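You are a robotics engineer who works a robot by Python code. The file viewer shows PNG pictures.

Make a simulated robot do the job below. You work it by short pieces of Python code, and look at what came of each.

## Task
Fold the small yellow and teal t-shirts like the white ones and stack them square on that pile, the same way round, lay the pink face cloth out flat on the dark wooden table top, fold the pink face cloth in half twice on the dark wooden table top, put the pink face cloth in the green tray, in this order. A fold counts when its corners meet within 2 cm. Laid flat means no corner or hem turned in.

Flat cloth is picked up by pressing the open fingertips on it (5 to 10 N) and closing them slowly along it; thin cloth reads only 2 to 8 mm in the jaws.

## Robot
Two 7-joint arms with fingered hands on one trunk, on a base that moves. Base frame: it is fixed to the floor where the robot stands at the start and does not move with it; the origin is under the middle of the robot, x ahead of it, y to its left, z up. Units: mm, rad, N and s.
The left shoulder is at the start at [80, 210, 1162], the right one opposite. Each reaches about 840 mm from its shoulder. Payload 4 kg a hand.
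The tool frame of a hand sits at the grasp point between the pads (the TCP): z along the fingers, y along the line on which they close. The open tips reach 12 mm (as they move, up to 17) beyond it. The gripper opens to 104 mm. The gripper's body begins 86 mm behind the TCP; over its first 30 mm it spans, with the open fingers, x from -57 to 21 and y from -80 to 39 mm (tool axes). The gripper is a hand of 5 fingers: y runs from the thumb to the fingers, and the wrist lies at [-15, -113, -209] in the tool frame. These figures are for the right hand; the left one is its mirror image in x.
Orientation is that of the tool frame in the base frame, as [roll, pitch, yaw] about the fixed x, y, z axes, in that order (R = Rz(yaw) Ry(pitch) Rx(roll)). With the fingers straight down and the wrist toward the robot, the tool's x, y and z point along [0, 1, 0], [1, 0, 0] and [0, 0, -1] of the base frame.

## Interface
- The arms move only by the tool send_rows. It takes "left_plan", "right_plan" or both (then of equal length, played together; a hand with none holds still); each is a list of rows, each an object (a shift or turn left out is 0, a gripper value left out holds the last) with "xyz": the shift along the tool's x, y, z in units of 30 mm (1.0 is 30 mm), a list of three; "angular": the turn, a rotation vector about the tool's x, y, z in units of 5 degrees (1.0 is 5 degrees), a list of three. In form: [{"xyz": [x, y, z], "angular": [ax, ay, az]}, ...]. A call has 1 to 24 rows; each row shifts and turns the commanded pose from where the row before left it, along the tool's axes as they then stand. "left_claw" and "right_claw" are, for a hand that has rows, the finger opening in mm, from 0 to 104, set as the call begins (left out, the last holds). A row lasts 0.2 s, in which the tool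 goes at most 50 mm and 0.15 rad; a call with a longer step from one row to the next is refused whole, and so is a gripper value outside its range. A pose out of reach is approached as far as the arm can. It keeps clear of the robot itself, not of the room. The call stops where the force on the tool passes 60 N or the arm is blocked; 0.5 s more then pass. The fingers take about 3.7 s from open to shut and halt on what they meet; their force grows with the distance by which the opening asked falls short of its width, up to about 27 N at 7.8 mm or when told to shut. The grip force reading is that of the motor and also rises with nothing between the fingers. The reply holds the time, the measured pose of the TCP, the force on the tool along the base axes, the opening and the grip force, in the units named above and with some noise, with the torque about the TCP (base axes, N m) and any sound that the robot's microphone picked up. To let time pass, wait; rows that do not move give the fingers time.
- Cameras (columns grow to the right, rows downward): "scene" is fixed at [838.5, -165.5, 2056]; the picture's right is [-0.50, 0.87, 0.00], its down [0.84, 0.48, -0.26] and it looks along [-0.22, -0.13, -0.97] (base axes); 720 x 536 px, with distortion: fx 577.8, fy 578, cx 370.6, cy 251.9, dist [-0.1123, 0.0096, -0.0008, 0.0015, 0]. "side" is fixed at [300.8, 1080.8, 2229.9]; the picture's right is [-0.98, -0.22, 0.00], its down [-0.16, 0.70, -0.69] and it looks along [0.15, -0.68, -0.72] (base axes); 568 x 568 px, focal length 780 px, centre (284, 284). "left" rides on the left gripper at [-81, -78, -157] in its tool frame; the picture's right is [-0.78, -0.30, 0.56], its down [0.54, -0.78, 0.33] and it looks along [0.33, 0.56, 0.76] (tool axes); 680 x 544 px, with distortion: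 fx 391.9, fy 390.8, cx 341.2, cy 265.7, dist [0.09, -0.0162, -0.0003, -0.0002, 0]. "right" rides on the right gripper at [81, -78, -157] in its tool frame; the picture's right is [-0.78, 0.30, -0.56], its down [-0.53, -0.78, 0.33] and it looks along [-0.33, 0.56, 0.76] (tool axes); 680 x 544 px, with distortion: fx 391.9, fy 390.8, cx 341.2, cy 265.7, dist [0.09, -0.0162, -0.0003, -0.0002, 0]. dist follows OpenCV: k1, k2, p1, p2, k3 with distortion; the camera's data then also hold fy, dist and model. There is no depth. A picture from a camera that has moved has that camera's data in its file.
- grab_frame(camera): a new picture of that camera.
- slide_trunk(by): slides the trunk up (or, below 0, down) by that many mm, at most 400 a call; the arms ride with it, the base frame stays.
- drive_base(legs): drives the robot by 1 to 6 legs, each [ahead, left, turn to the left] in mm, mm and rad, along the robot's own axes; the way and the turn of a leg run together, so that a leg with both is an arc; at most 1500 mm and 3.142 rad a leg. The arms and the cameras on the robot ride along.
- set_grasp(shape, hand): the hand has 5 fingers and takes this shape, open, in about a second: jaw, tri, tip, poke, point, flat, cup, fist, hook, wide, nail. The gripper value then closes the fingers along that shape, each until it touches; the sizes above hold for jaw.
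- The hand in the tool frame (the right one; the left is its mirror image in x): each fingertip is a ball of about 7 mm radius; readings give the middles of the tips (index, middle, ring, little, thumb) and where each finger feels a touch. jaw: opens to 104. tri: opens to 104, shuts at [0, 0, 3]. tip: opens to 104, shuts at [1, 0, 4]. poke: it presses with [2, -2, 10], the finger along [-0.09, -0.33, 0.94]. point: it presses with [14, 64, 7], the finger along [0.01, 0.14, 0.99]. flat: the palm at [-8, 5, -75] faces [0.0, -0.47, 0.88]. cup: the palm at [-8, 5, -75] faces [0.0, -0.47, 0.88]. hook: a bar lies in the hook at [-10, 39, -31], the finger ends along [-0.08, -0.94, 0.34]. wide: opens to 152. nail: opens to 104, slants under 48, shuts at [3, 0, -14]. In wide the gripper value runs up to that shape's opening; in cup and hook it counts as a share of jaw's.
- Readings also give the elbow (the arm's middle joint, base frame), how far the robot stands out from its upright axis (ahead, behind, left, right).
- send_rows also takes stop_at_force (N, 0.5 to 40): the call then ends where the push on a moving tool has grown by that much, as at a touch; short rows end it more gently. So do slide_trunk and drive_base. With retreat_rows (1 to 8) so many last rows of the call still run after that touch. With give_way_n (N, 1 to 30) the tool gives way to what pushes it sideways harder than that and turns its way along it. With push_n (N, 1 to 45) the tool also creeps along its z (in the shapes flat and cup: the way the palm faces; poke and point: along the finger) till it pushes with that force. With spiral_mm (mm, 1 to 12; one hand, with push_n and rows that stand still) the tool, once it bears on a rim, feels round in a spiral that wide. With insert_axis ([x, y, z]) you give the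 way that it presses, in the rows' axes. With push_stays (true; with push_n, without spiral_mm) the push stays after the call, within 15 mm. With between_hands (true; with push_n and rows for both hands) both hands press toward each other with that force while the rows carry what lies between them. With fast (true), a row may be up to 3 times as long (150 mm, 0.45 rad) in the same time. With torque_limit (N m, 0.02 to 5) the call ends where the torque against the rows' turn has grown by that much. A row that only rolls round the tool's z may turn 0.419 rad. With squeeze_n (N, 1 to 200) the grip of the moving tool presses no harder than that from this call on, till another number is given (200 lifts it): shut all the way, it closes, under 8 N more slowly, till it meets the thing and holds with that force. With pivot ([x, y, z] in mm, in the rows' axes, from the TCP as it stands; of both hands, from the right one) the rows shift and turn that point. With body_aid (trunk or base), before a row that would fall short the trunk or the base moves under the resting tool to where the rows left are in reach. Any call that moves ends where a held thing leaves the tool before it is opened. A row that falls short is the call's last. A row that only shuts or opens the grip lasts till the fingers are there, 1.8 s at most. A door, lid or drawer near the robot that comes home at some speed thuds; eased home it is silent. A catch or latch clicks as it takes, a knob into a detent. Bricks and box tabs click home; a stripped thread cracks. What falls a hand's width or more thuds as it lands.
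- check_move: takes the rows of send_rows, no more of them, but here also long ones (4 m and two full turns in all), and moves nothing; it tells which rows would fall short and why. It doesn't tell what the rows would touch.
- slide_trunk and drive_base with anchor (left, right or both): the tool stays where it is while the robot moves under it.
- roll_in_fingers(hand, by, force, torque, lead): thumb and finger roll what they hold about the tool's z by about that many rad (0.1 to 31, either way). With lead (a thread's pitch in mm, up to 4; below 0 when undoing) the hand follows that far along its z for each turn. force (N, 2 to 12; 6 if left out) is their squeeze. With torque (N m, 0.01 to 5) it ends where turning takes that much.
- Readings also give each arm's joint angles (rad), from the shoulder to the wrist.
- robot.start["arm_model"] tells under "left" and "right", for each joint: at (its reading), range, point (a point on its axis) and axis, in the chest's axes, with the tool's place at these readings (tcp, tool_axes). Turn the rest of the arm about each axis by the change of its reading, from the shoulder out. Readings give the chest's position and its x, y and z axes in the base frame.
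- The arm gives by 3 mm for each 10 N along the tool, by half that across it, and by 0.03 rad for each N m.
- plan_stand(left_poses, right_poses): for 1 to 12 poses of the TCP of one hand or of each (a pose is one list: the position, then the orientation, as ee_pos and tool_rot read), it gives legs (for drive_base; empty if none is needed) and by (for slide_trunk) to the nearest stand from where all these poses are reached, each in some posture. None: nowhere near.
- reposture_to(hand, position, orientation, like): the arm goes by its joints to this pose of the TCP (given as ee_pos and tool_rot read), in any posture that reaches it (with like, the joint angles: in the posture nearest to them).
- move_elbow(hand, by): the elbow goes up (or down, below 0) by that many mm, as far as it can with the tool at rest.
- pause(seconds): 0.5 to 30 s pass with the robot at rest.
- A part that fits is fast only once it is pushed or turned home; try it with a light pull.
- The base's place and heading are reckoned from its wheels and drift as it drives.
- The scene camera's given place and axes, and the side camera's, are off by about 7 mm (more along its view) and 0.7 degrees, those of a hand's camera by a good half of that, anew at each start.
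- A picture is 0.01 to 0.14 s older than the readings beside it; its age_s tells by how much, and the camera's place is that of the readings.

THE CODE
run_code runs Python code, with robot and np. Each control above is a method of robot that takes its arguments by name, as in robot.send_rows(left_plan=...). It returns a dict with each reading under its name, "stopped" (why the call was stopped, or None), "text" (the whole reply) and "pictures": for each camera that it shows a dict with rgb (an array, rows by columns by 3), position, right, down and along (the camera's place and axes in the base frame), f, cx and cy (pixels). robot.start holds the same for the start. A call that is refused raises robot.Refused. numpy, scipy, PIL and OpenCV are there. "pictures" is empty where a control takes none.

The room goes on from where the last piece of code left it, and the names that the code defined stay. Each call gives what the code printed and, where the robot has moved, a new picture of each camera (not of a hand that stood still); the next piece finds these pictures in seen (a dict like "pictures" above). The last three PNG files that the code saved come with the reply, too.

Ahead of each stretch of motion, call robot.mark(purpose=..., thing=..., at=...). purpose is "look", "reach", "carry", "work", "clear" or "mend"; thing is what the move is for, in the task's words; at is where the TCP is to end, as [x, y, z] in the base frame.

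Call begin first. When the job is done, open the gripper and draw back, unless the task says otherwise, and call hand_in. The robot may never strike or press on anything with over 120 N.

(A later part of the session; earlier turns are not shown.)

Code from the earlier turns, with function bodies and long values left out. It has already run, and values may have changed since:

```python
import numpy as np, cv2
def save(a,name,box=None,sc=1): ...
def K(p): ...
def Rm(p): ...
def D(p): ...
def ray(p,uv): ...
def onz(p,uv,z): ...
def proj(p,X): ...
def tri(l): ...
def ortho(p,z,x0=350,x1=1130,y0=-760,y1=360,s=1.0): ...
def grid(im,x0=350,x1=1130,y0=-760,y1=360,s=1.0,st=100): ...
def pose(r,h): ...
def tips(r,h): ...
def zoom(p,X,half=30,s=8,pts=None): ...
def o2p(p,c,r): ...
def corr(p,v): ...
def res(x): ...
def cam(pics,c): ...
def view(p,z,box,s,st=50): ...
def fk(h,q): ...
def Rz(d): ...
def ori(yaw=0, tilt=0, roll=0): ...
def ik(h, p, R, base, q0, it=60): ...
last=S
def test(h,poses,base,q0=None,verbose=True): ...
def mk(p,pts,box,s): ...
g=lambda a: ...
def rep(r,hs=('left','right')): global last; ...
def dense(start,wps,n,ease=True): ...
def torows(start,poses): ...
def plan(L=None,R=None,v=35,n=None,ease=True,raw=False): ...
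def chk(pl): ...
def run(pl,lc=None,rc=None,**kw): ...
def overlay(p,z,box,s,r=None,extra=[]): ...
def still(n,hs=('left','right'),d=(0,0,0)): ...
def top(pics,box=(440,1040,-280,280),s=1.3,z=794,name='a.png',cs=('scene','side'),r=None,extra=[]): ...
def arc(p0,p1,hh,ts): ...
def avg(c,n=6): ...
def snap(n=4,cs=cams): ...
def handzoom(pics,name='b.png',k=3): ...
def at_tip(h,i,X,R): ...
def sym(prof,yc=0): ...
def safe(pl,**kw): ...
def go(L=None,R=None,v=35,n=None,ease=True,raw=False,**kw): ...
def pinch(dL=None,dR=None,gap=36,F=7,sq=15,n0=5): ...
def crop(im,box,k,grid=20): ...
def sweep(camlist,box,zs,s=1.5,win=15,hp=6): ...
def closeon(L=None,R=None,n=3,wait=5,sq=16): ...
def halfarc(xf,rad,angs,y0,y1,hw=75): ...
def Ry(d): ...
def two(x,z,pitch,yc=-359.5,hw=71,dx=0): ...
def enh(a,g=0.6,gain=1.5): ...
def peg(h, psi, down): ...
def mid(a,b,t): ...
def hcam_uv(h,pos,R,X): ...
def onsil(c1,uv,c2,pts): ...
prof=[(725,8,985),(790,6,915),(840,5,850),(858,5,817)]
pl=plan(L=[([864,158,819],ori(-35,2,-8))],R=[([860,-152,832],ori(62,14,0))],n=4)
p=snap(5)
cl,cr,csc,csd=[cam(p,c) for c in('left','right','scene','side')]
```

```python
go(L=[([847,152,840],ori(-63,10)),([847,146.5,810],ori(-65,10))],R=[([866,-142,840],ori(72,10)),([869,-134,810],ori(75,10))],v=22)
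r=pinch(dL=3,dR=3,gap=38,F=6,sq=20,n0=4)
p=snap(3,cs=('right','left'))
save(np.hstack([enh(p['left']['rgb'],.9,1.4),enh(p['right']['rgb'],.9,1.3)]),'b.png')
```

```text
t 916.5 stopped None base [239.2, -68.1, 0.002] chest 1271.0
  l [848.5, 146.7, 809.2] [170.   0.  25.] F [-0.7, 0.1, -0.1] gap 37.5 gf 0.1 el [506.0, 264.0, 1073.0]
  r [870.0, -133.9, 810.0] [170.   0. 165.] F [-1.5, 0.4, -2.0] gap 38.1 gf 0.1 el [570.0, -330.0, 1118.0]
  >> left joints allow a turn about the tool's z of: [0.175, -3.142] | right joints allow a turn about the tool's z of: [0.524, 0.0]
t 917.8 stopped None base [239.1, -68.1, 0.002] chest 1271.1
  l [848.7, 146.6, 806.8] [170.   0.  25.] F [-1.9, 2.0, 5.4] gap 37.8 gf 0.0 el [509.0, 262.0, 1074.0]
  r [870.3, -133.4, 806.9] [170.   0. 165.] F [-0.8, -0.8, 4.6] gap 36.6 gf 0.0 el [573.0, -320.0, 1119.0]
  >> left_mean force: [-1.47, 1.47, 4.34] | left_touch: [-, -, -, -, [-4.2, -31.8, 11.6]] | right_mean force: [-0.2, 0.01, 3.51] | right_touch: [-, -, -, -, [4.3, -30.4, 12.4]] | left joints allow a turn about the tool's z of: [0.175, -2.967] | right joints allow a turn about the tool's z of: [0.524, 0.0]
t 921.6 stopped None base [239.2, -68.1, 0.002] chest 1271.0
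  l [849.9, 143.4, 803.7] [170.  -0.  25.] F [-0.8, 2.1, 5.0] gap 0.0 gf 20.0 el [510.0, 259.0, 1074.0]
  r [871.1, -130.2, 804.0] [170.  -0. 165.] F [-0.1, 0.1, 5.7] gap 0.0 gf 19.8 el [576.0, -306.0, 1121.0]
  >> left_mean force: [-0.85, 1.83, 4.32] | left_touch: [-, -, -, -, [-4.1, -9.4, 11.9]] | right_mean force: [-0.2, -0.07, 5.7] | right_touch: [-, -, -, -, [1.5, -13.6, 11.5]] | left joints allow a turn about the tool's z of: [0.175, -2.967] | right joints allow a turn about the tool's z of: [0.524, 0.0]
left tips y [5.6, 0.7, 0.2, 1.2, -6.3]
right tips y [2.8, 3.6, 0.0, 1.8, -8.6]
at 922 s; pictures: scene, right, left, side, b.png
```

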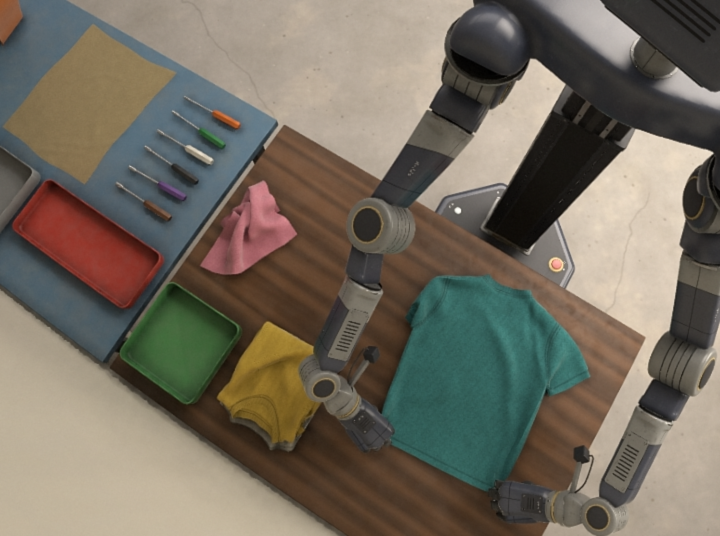

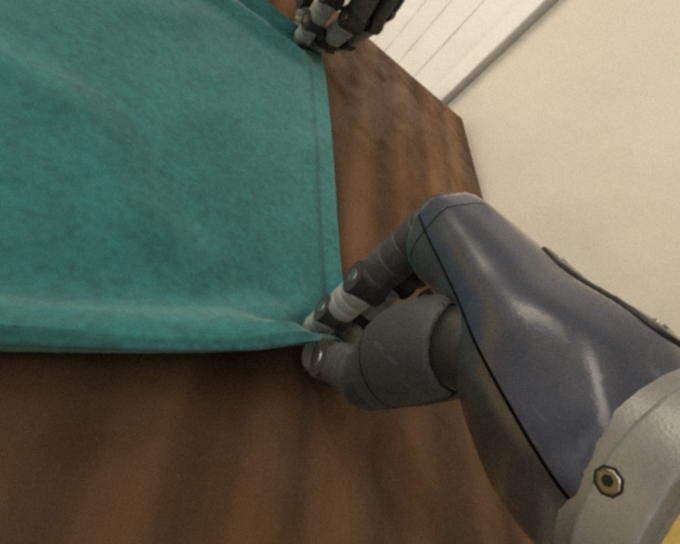

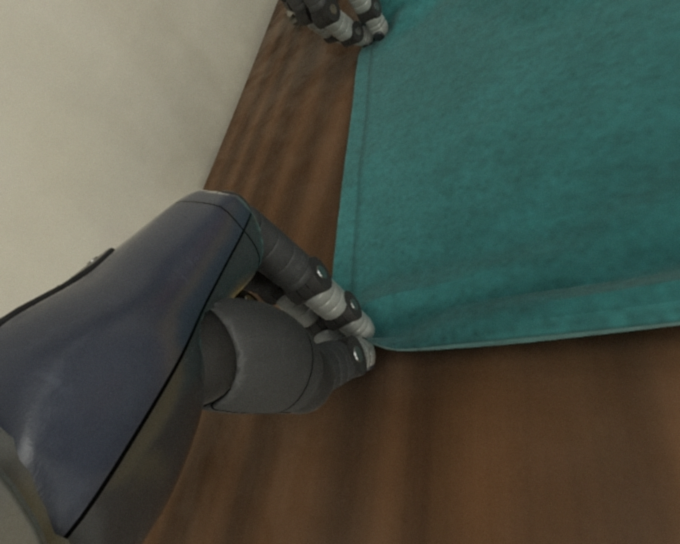

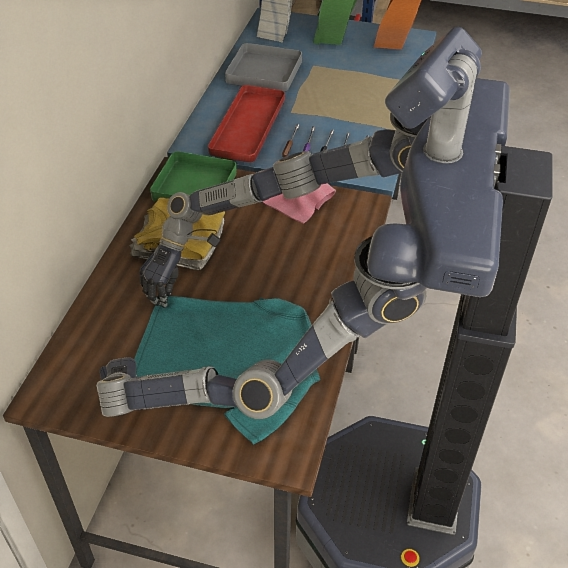

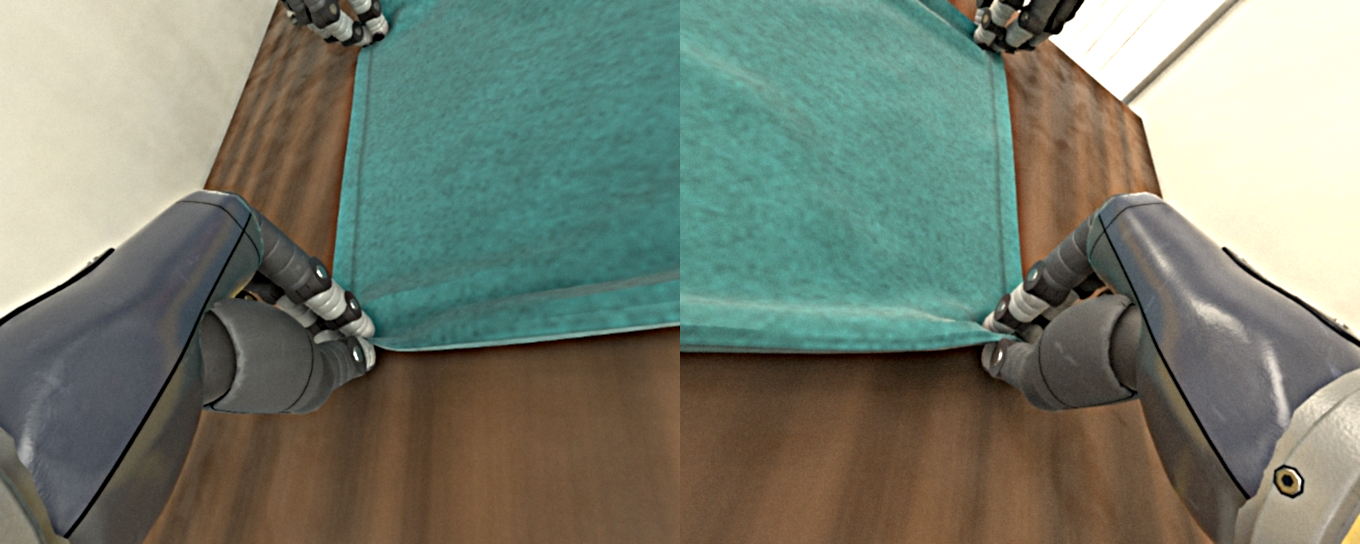

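```python
def symr(prof,c,hd):
    l=np.array([-np.sin(np.radians(hd)),np.cos(np.radians(hd)),0]); a=np.array([l[1],-l[0],0]); c=np.array([c[0],c[1],0.])
    return [(c+a*du+l*w+[0,0,z],ori(hd-yw,t)) for du,w,z,yw,t in prof],[(c+a*du-l*w+[0,0,z],ori(hd+yw,t)) for du,w,z,yw,t in prof]
robot.mark(purpose='work',thing='teal t-shirt',at=[856,56,816])
L,R=symr([(0,130,833,67,10),(0,103,856,60,10),(0,72,848,52,10),(0,50,817,46,10)],(860.5,6.5),5)
go(L,R,v=16)
print([t[1] for t in last['left_fingertips']],[t[1] for t in last['right_fingertips']])
p=snap(4)
save(np.hstack([enh(p['left']['rgb'],.9,1.4),enh(p['right']['rgb'],.9,1.3)]),'b.png')
save(np.hstack([enh(overlay(cam(p,c),800,(400,940,-290,280),1.25,last,[]),.9,1.5) for c in('scene','side')]),'a.png')
```

```text
t 924.8 stopped None base [239.2, -68.1, 0.002] chest 1270.6
  l [855.3, 55.0, 813.3] [170.   0.  49.] F [-0.7, 0.3, 0.7] gap 0.0 gf 20.6 el [463.0, 247.0, 1030.0]
  r [864.0, -42.8, 815.1] [170.   0. 141.] F [-0.1, 0.4, -0.3] gap 0.0 gf 20.0 el [564.0, -347.0, 1115.0]
  >> left joints allow a turn about the tool's z of: [0.873, -2.443] | right joints allow a turn about the tool's z of: [0.0, -0.524]
[5.6, -0.4, 0.2, 1.2, -3.3] [2.8, 3.6, 0.0, 1.8, -8.6]
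at 927 s; pictures: scene, right, left, side, b.png, a.png
```

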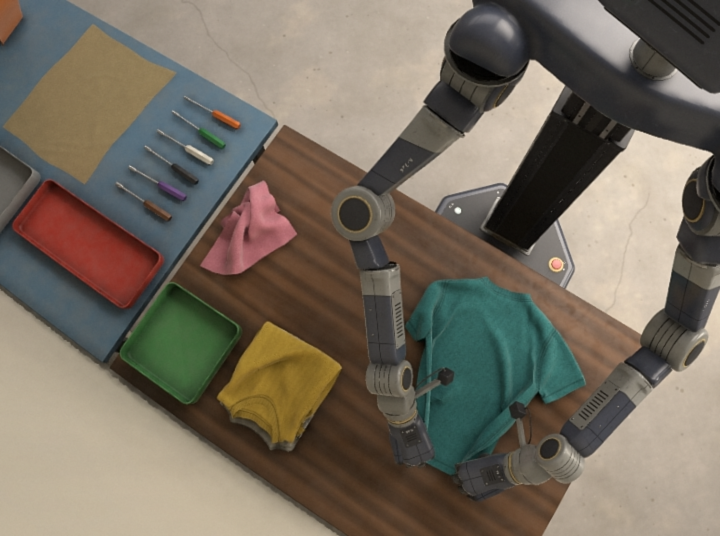

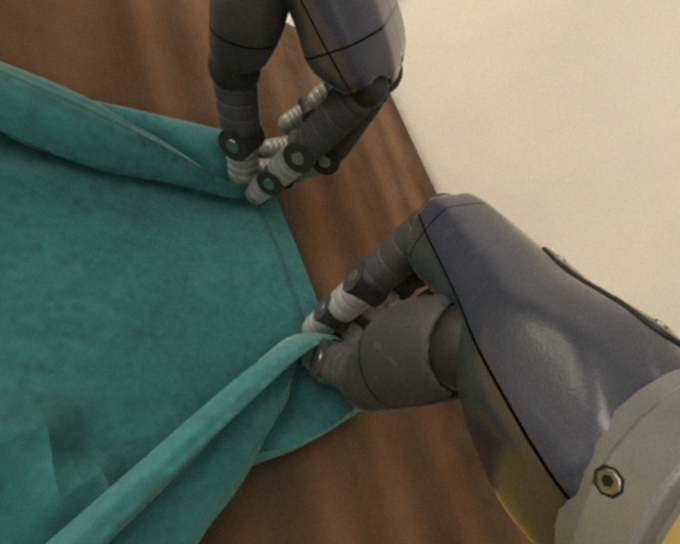

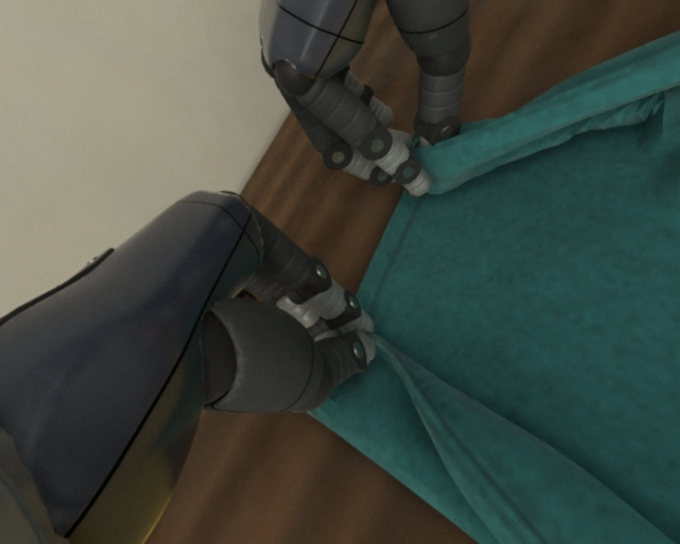

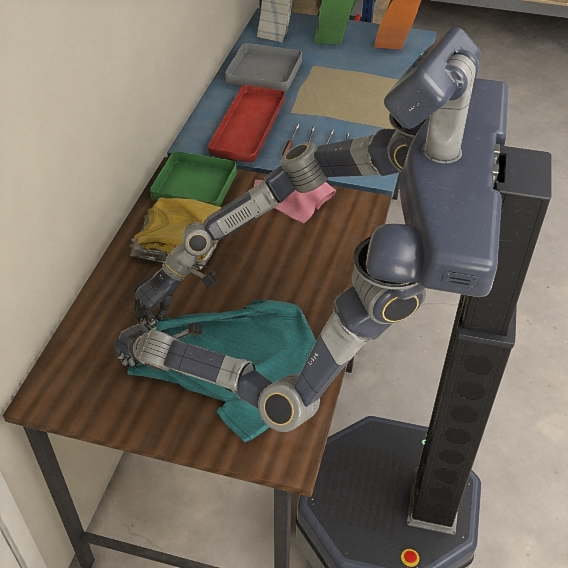

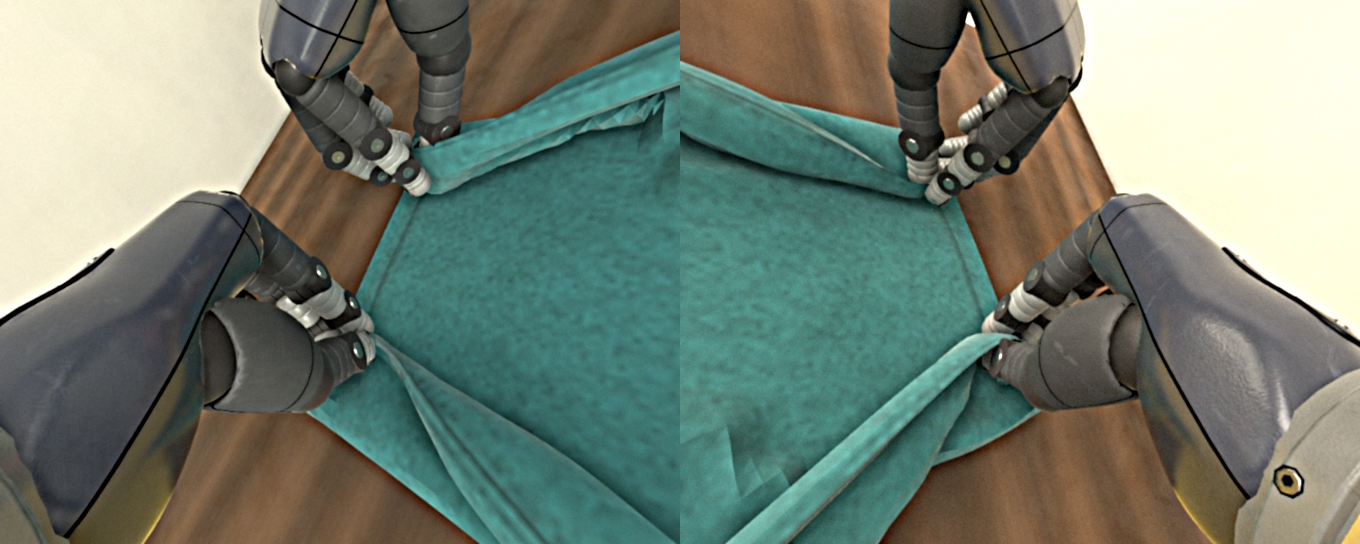

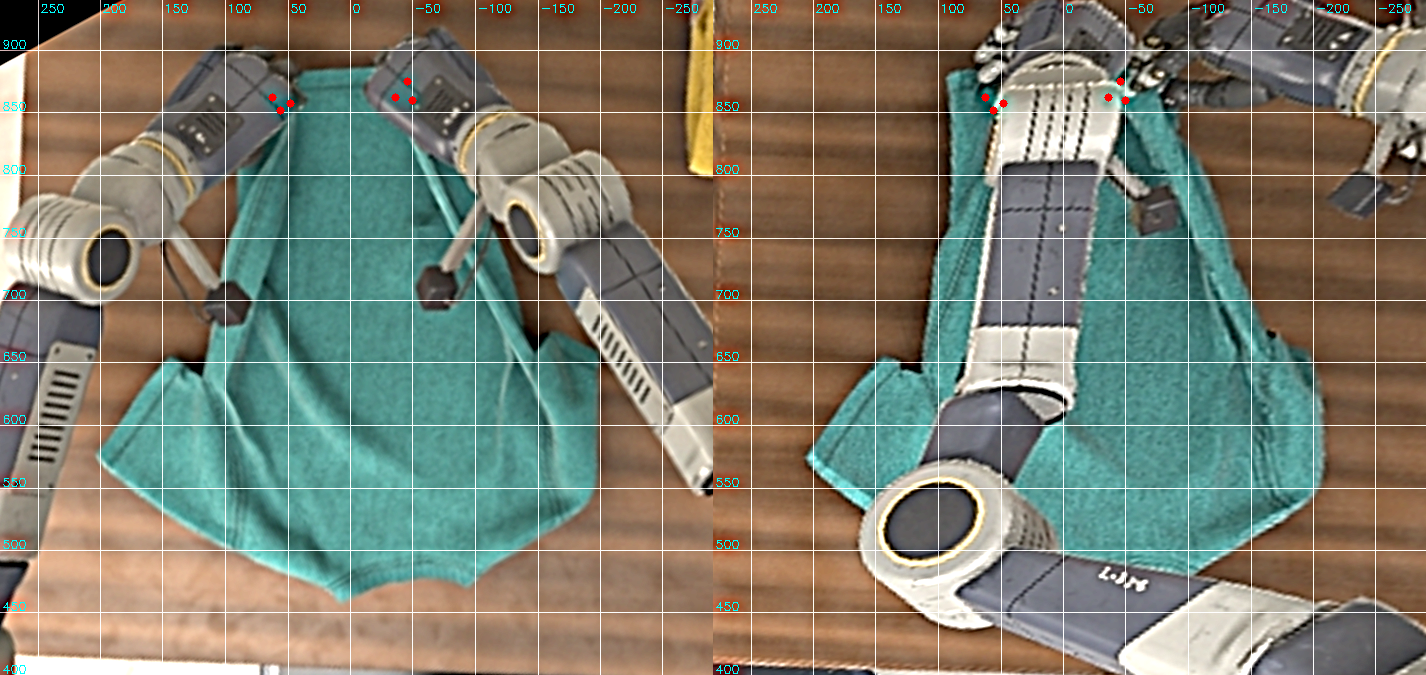

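```python
robot.mark(purpose='clear',thing='teal t-shirt',at=[700,130,900])
L,R=symr([(0,53,820,46,10)],(860.5,6.5),5)
pl=plan(L,R,n=3)
for k in pl: pl[k]+=[{'xyz':[0,0,0]}]*4
run(pl,lc=36,rc=36)
robot.mark(purpose='reach',thing='teal t-shirt',at=[585,200,885])
go(L=[([856,60,862],ori(-43,10)),([790,110,905],ori(-55,10)),([670,180,905],ori(-70,10)),([595,205,880],ori(-75,10))],
   R=[([864,-47,862],ori(52,10)),([795,-110,905],ori(62,10)),([680,-190,905],ori(76,10)),([600,-220,885],ori(85,10))],v=34)
p=snap(5)
save(np.hstack([enh(p['left']['rgb'],.9,1.4),enh(p['right']['rgb'],.9,1.3)]),'b.png')
save(np.hstack([enh(overlay(cam(p,c),800,(400,940,-290,280),1.25,last,[]),.9,1.5) for c in('scene','side')]),'a.png')
```

```text
t 928.6 stopped None base [239.2, -68.1, 0.002] chest 1270.6
  l [856.6, 59.6, 820.0] [170.   0.  49.] F [-1.5, 0.5, -1.3] gap 36.9 gf 0.0 el [463.0, 249.0, 1031.0]
  r [865.0, -46.4, 820.0] [170.  -0. 141.] F [-0.4, 1.3, 0.3] gap 35.4 gf 0.0 el [566.0, -350.0, 1118.0]
  >> left_mean force: [-1.41, 0.45, -1.45] | right_mean force: [-0.09, 2.0, 0.11] | left joints allow a turn about the tool's z of: [0.873, -2.443] | right joints allow a turn about the tool's z of: [0.0, -0.524]
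t 932.3 stopped None base [239.2, -68.1, 0.002] chest 1271.4
  l [595.0, 204.4, 881.8] [170.  -0.  15.] F [-0.1, -0.3, -0.3] gap 36.9 gf 0.0 el [294.0, 255.0, 994.0]
  r [599.6, -221.1, 885.3] [170.   0. 175.] F [1.8, 2.7, 2.1] gap 35.4 gf 0.1 el [363.0, -543.0, 1137.0]
  >> left joints allow a turn about the tool's z of: [2.443, -2.967] | right joints allow a turn about the tool's z of: [3.491, -2.793]
at 932 s; pictures: scene, right, left, side, b.png, a.png
```

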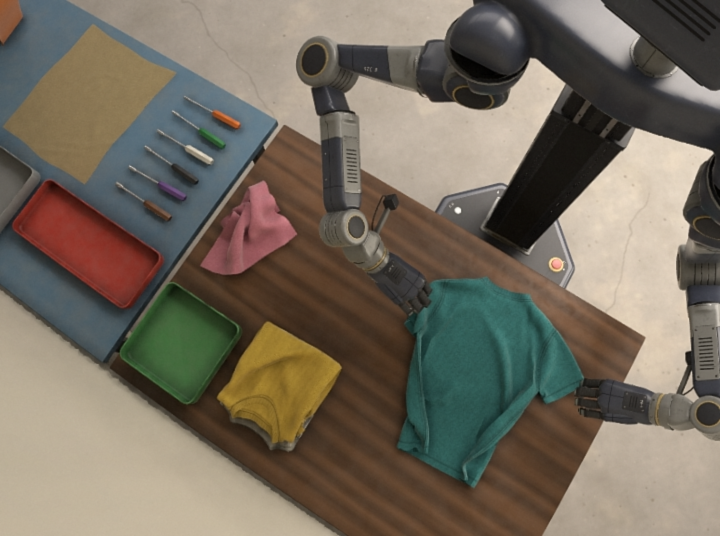

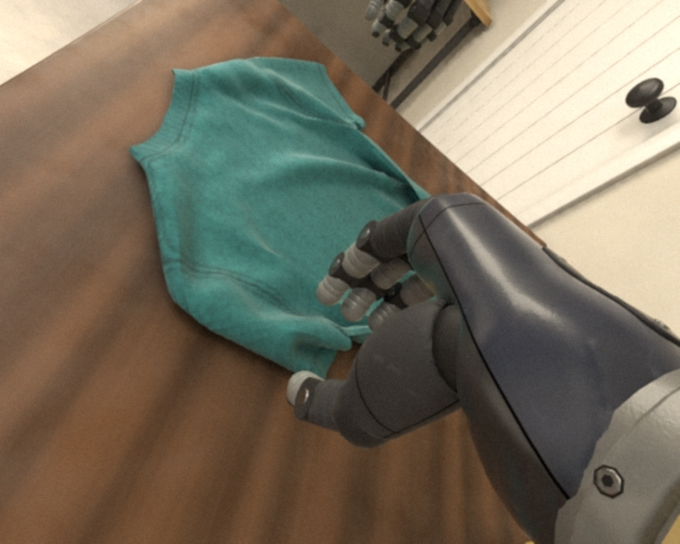

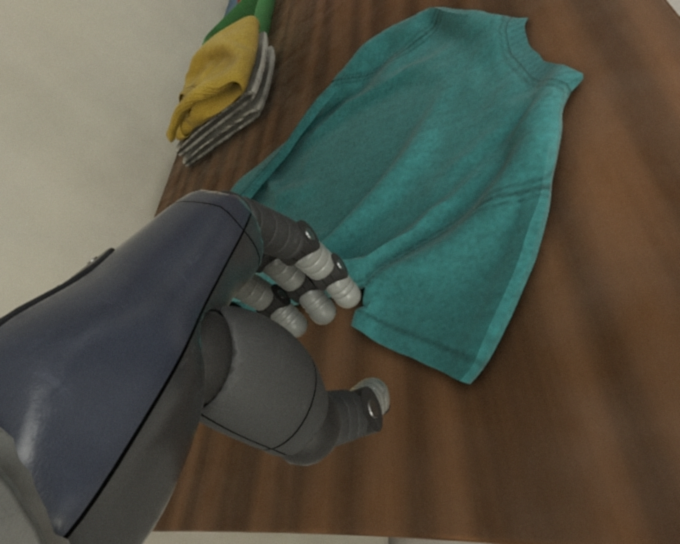

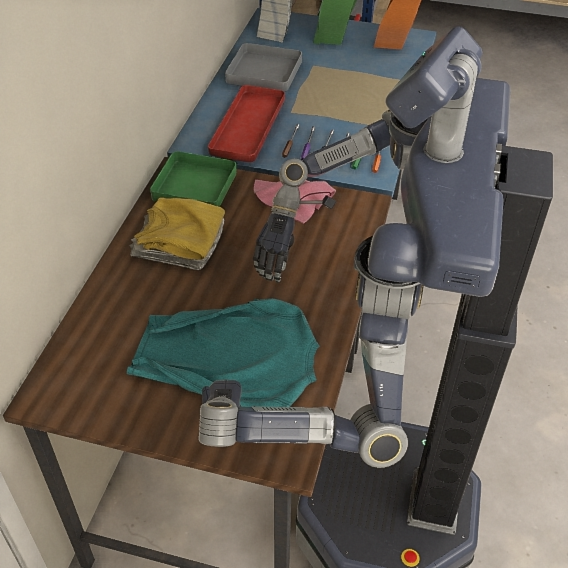

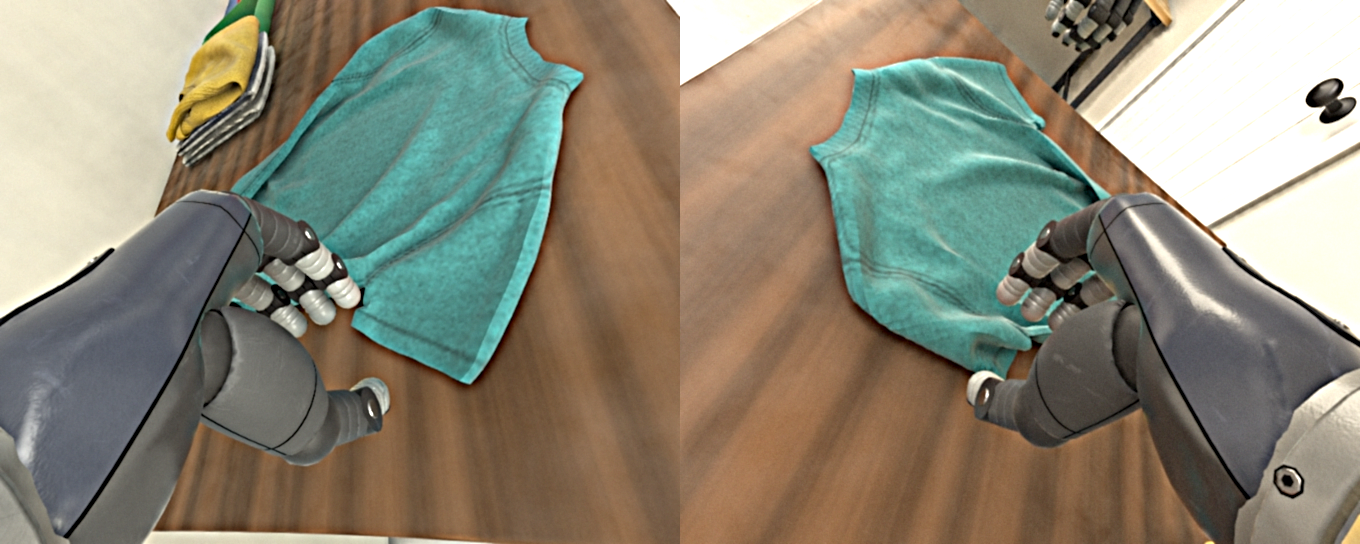

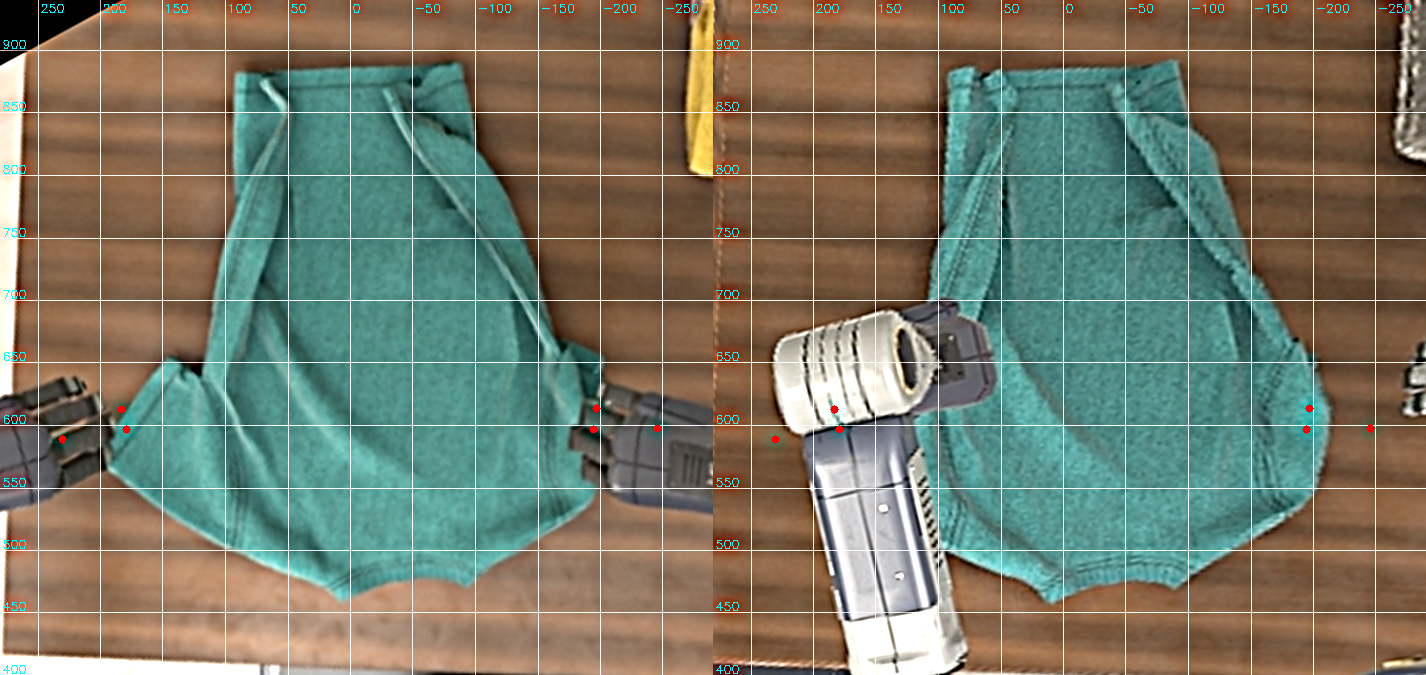

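```python
cl,cr,csc,csd=[cam(p,c) for c in('left','right','scene','side')]
print('Ltip',tri([(cl,(469,383)),(cr,(325,64))]),'Lcol',tri([(cl,(583,74)),(cr,(173,69))]),'Rcol',tri([(cl,(526,17)),(cr,(130,149))]))
save(np.hstack([enh(overlay(cl,797,(460,700,20,250),2.9,None,[]),.9,1.5),enh(overlay(cr,800,(460,700,-250,-20),2.9,None,[]),.9,1.5)]),'a.png')
```

```text
Ltip (array([573.6, 207.7, 800.7]), [2.9, 2.9]) Lcol (array([456.6,  11.2, 797.8]), [0.2, 0.2]) Rcol (array([469.7, -92.9, 795.1]), [0.7, 0.7])
at 932 s; pictures: a.png
```

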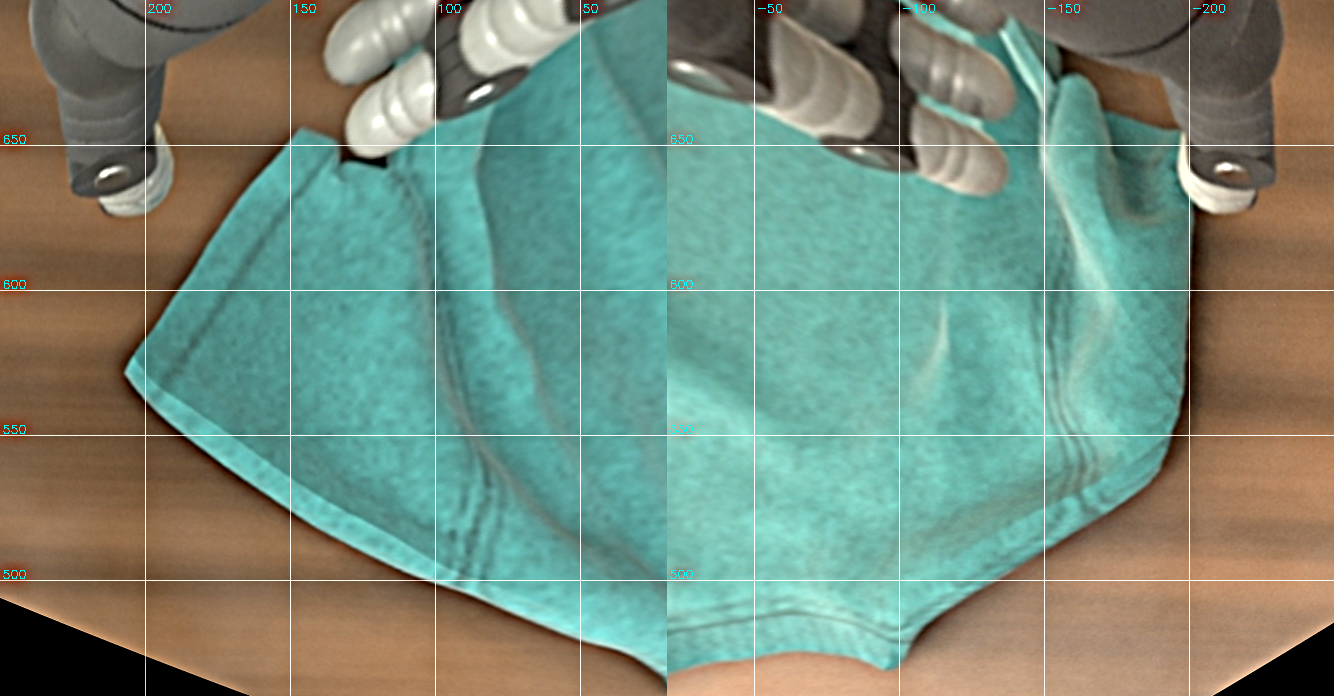

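```python
robot.mark(purpose='reach',thing='teal t-shirt',at=[576,194,810])
go(L=[([580,197,840],ori(-82,10)),([576,194,810],ori(-84,10))],R=[([590,-194,842],ori(89,12)),([588,-187,811],ori(90,12))],v=22,lc=36,rc=36)
r=pinch(dL=4,dR=4,gap=36,F=6,sq=20,n0=4)
p=snap(3,cs=('right','left'))
save(np.hstack([enh(p['left']['rgb'],.9,1.4),enh(p['right']['rgb'],.9,1.3)]),'b.png')
```

```text
t 934.4 stopped None base [239.2, -68.1, 0.002] chest 1271.1
  l [575.2, 193.7, 810.0] [170.   0.   6.] F [0.8, -0.8, -0.1] gap 36.9 gf 0.1 el [291.0, 244.0, 990.0]
  r [589.0, -186.4, 811.7] [ 168.    0. -180.] F [0.1, 1.1, 0.5] gap 35.4 gf 0.0 el [374.0, -511.0, 1090.0]
  >> left joints allow a turn about the tool's z of: [2.269, -3.491] | right joints allow a turn about the tool's z of: [0.524, -2.793]
t 935.9 stopped None base [239.2, -68.1, 0.002] chest 1271.2
  l [575.3, 193.4, 806.9] [170.   0.   6.] F [-1.1, 2.8, 11.0] gap 34.2 gf 0.1 el [291.0, 243.0, 989.0]
  r [588.8, -186.2, 807.9] [ 168.    0. -180.] F [0.7, -0.3, 4.5] gap 36.3 gf 0.0 el [375.0, -510.0, 1088.0]
  >> left_mean force: [-0.55, 1.53, 4.99] | left_touch: [-, -, -, -, [-3.2, -29.1, 11.8]] | right_mean force: [0.24, 0.31, 3.39] | right_touch: [-, -, -, -, [2.8, -28.9, 12.0]] | left joints allow a turn about the tool's z of: [2.269, -3.491] | right joints allow a turn about the tool's z of: [1.571, -2.793]
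t 940.1 stopped None base [239.2, -68.1, 0.002] chest 1271.1
  l [576.1, 189.0, 803.3] [170.  -0.   6.] F [-1.1, 1.5, 5.2] gap 0.0 gf 19.7 el [291.0, 239.0, 988.0]
  r [588.8, -181.2, 806.1] [ 168.    0. -180.] F [-0.4, 1.0, 4.3] gap 0.0 gf 19.9 el [376.0, -507.0, 1085.0]
  >> left_mean force: [-1.19, 1.68, 4.63] | right_mean force: [-1.11, -0.74, 5.94] | right_touch: [-, -, -, -, [3.7, -15.4, 12.7]] | left joints allow a turn about the tool's z of: [2.269, -3.491] | right joints allow a turn about the tool's z of: [1.571, -2.793]
left tips y [3.0, -2.1, 0.2, 1.8, -1.9]
right tips y [2.9, 1.1, -0.4, 1.8, -9.9]
at 940 s; pictures: scene, right, left, side, b.png
```

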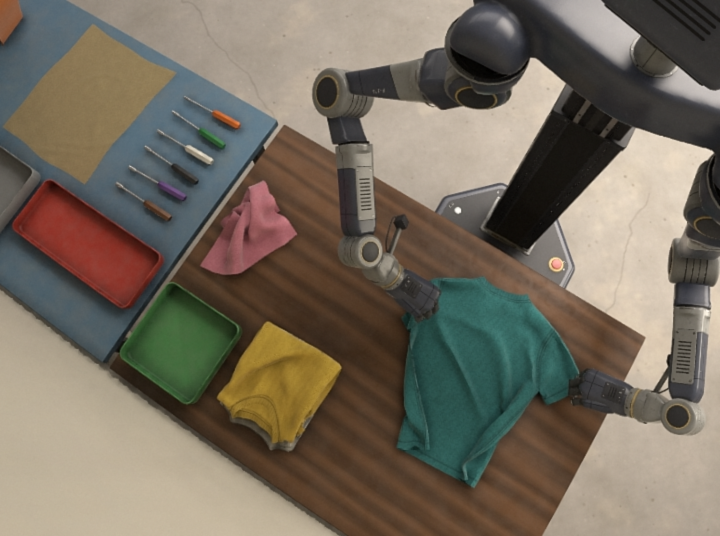

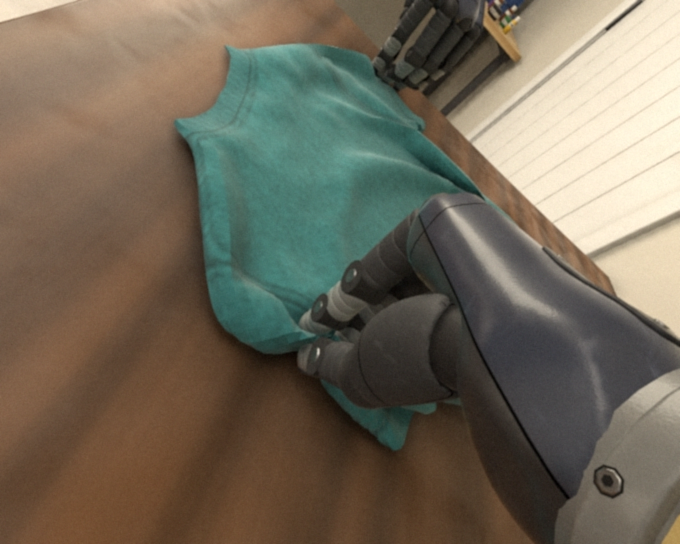

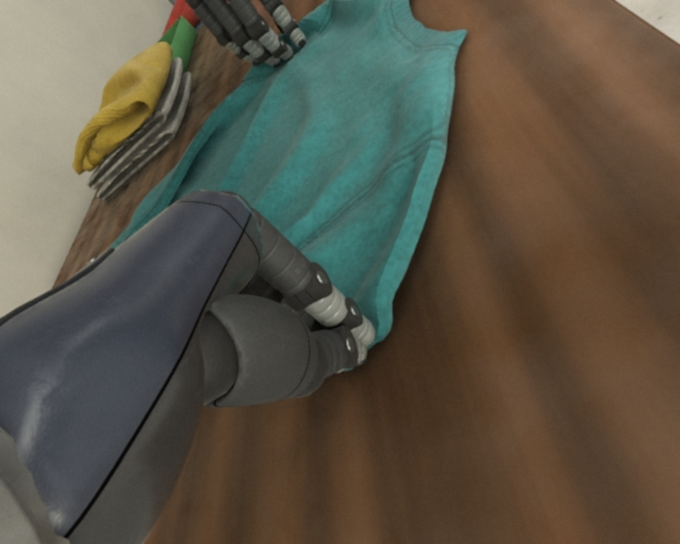

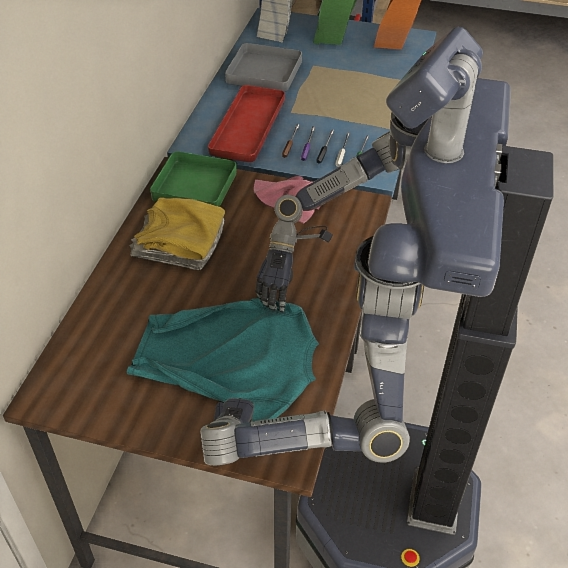

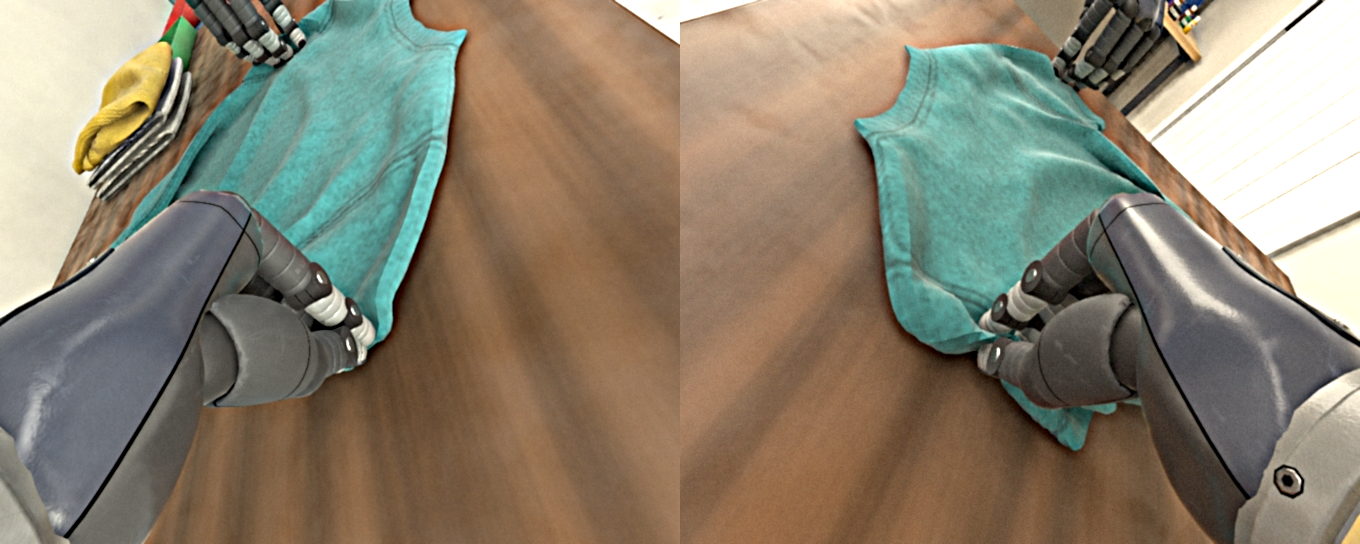

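```python
robot.mark(purpose='work',thing='teal t-shirt',at=[570,-52,822])
go(R=[([587,-176,840],ori(92,12)),([583,-150,872],ori(96,10)),([578,-112,882],ori(100,6))],v=20)
p=snap(3)
save(np.hstack([enh(p['left']['rgb'],.9,1.4),enh(p['right']['rgb'],.9,1.3)]),'b.png')
```

```text
t 942.0 stopped None base [239.2, -68.1, 0.002] chest 1270.8
  r [577.6, -111.3, 880.4] [ 174.   -0. -170.] F [-0.6, -1.1, 1.1] gap 0.0 gf 20.2 el [464.0, -497.0, 1125.0]
  >> right joints allow a turn about the tool's z of: [4.189, -2.793]
at 944 s; pictures: scene, right, side, b.png
```

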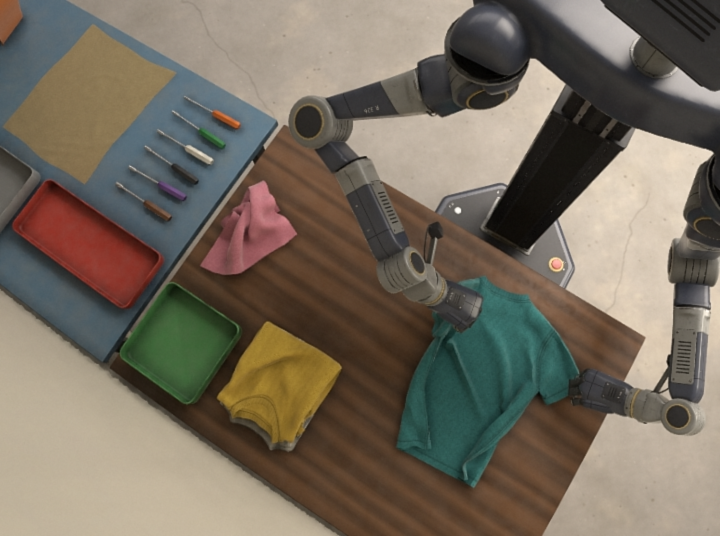

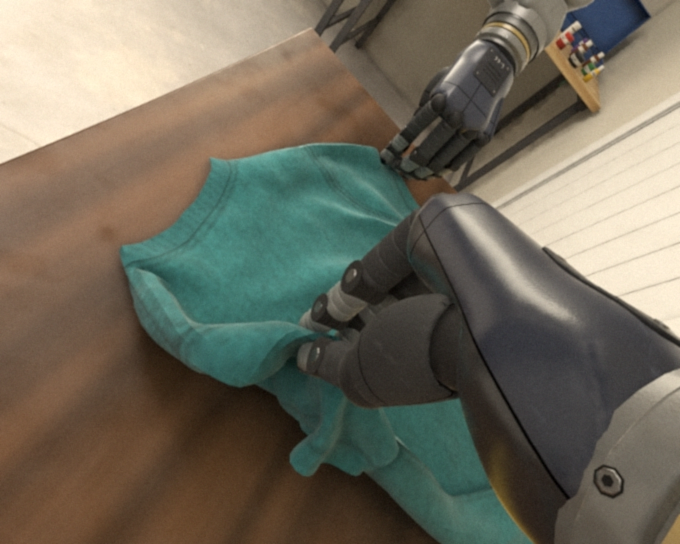

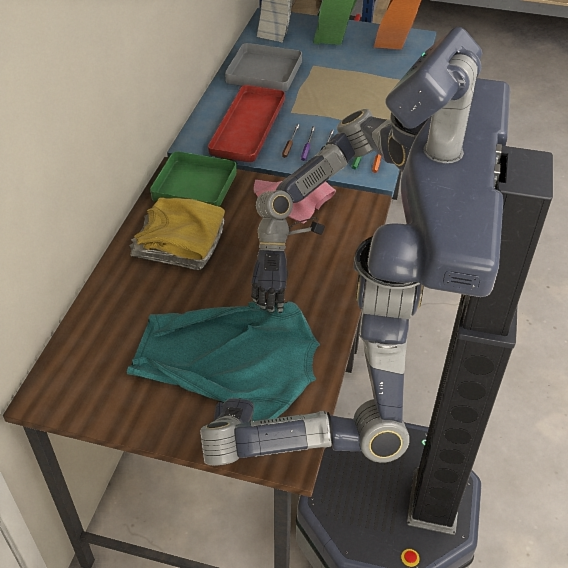

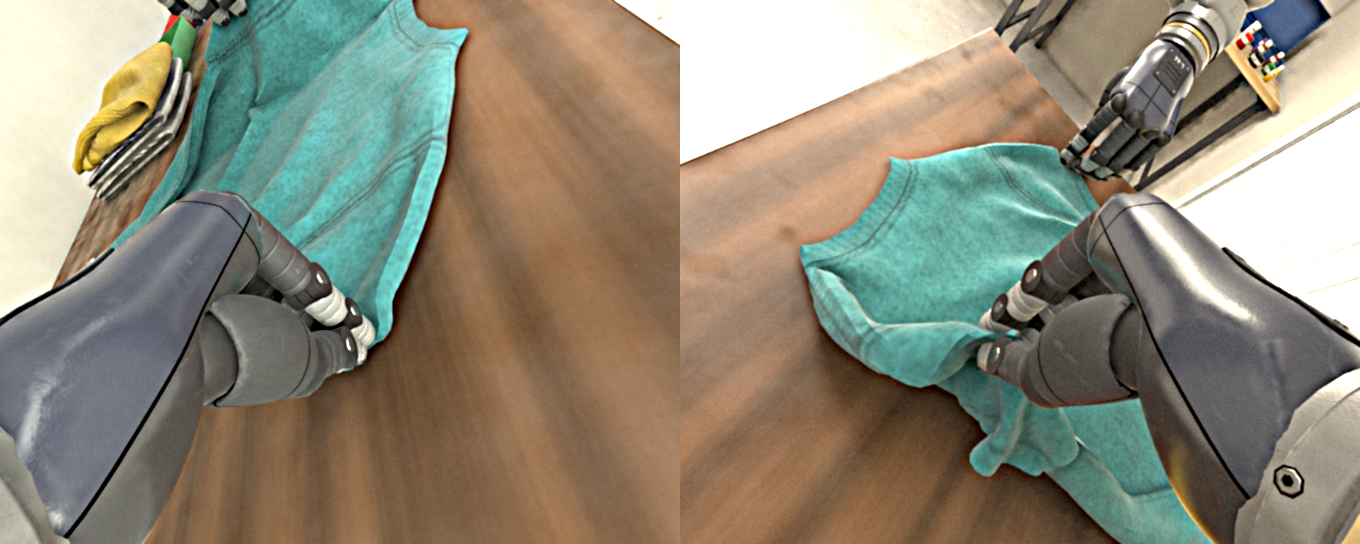

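```python
go(R=[([574,-78,866],ori(104,2)),([571,-56,824],ori(106,0))],v=18)
p=snap(4)
save(np.hstack([enh(p['left']['rgb'],.9,1.4),enh(p['right']['rgb'],.9,1.3)]),'b.png')
save(np.hstack([enh(overlay(cam(p,c),803,(400,940,-290,280),1.25,last,[]),.9,1.5) for c in('scene','side')]),'a.png')
```

```text
t 947.9 stopped None base [239.2, -68.1, 0.002] chest 1270.7
  r [571.2, -55.5, 823.7] [ 180.    0. -164.] F [0.3, -0.2, 2.6] gap 0.0 gf 20.0 el [518.0, -434.0, 1110.0]
  >> right joints allow a turn about the tool's z of: [4.363, -2.618]
at 948 s; pictures: scene, right, side, b.png, a.png
```

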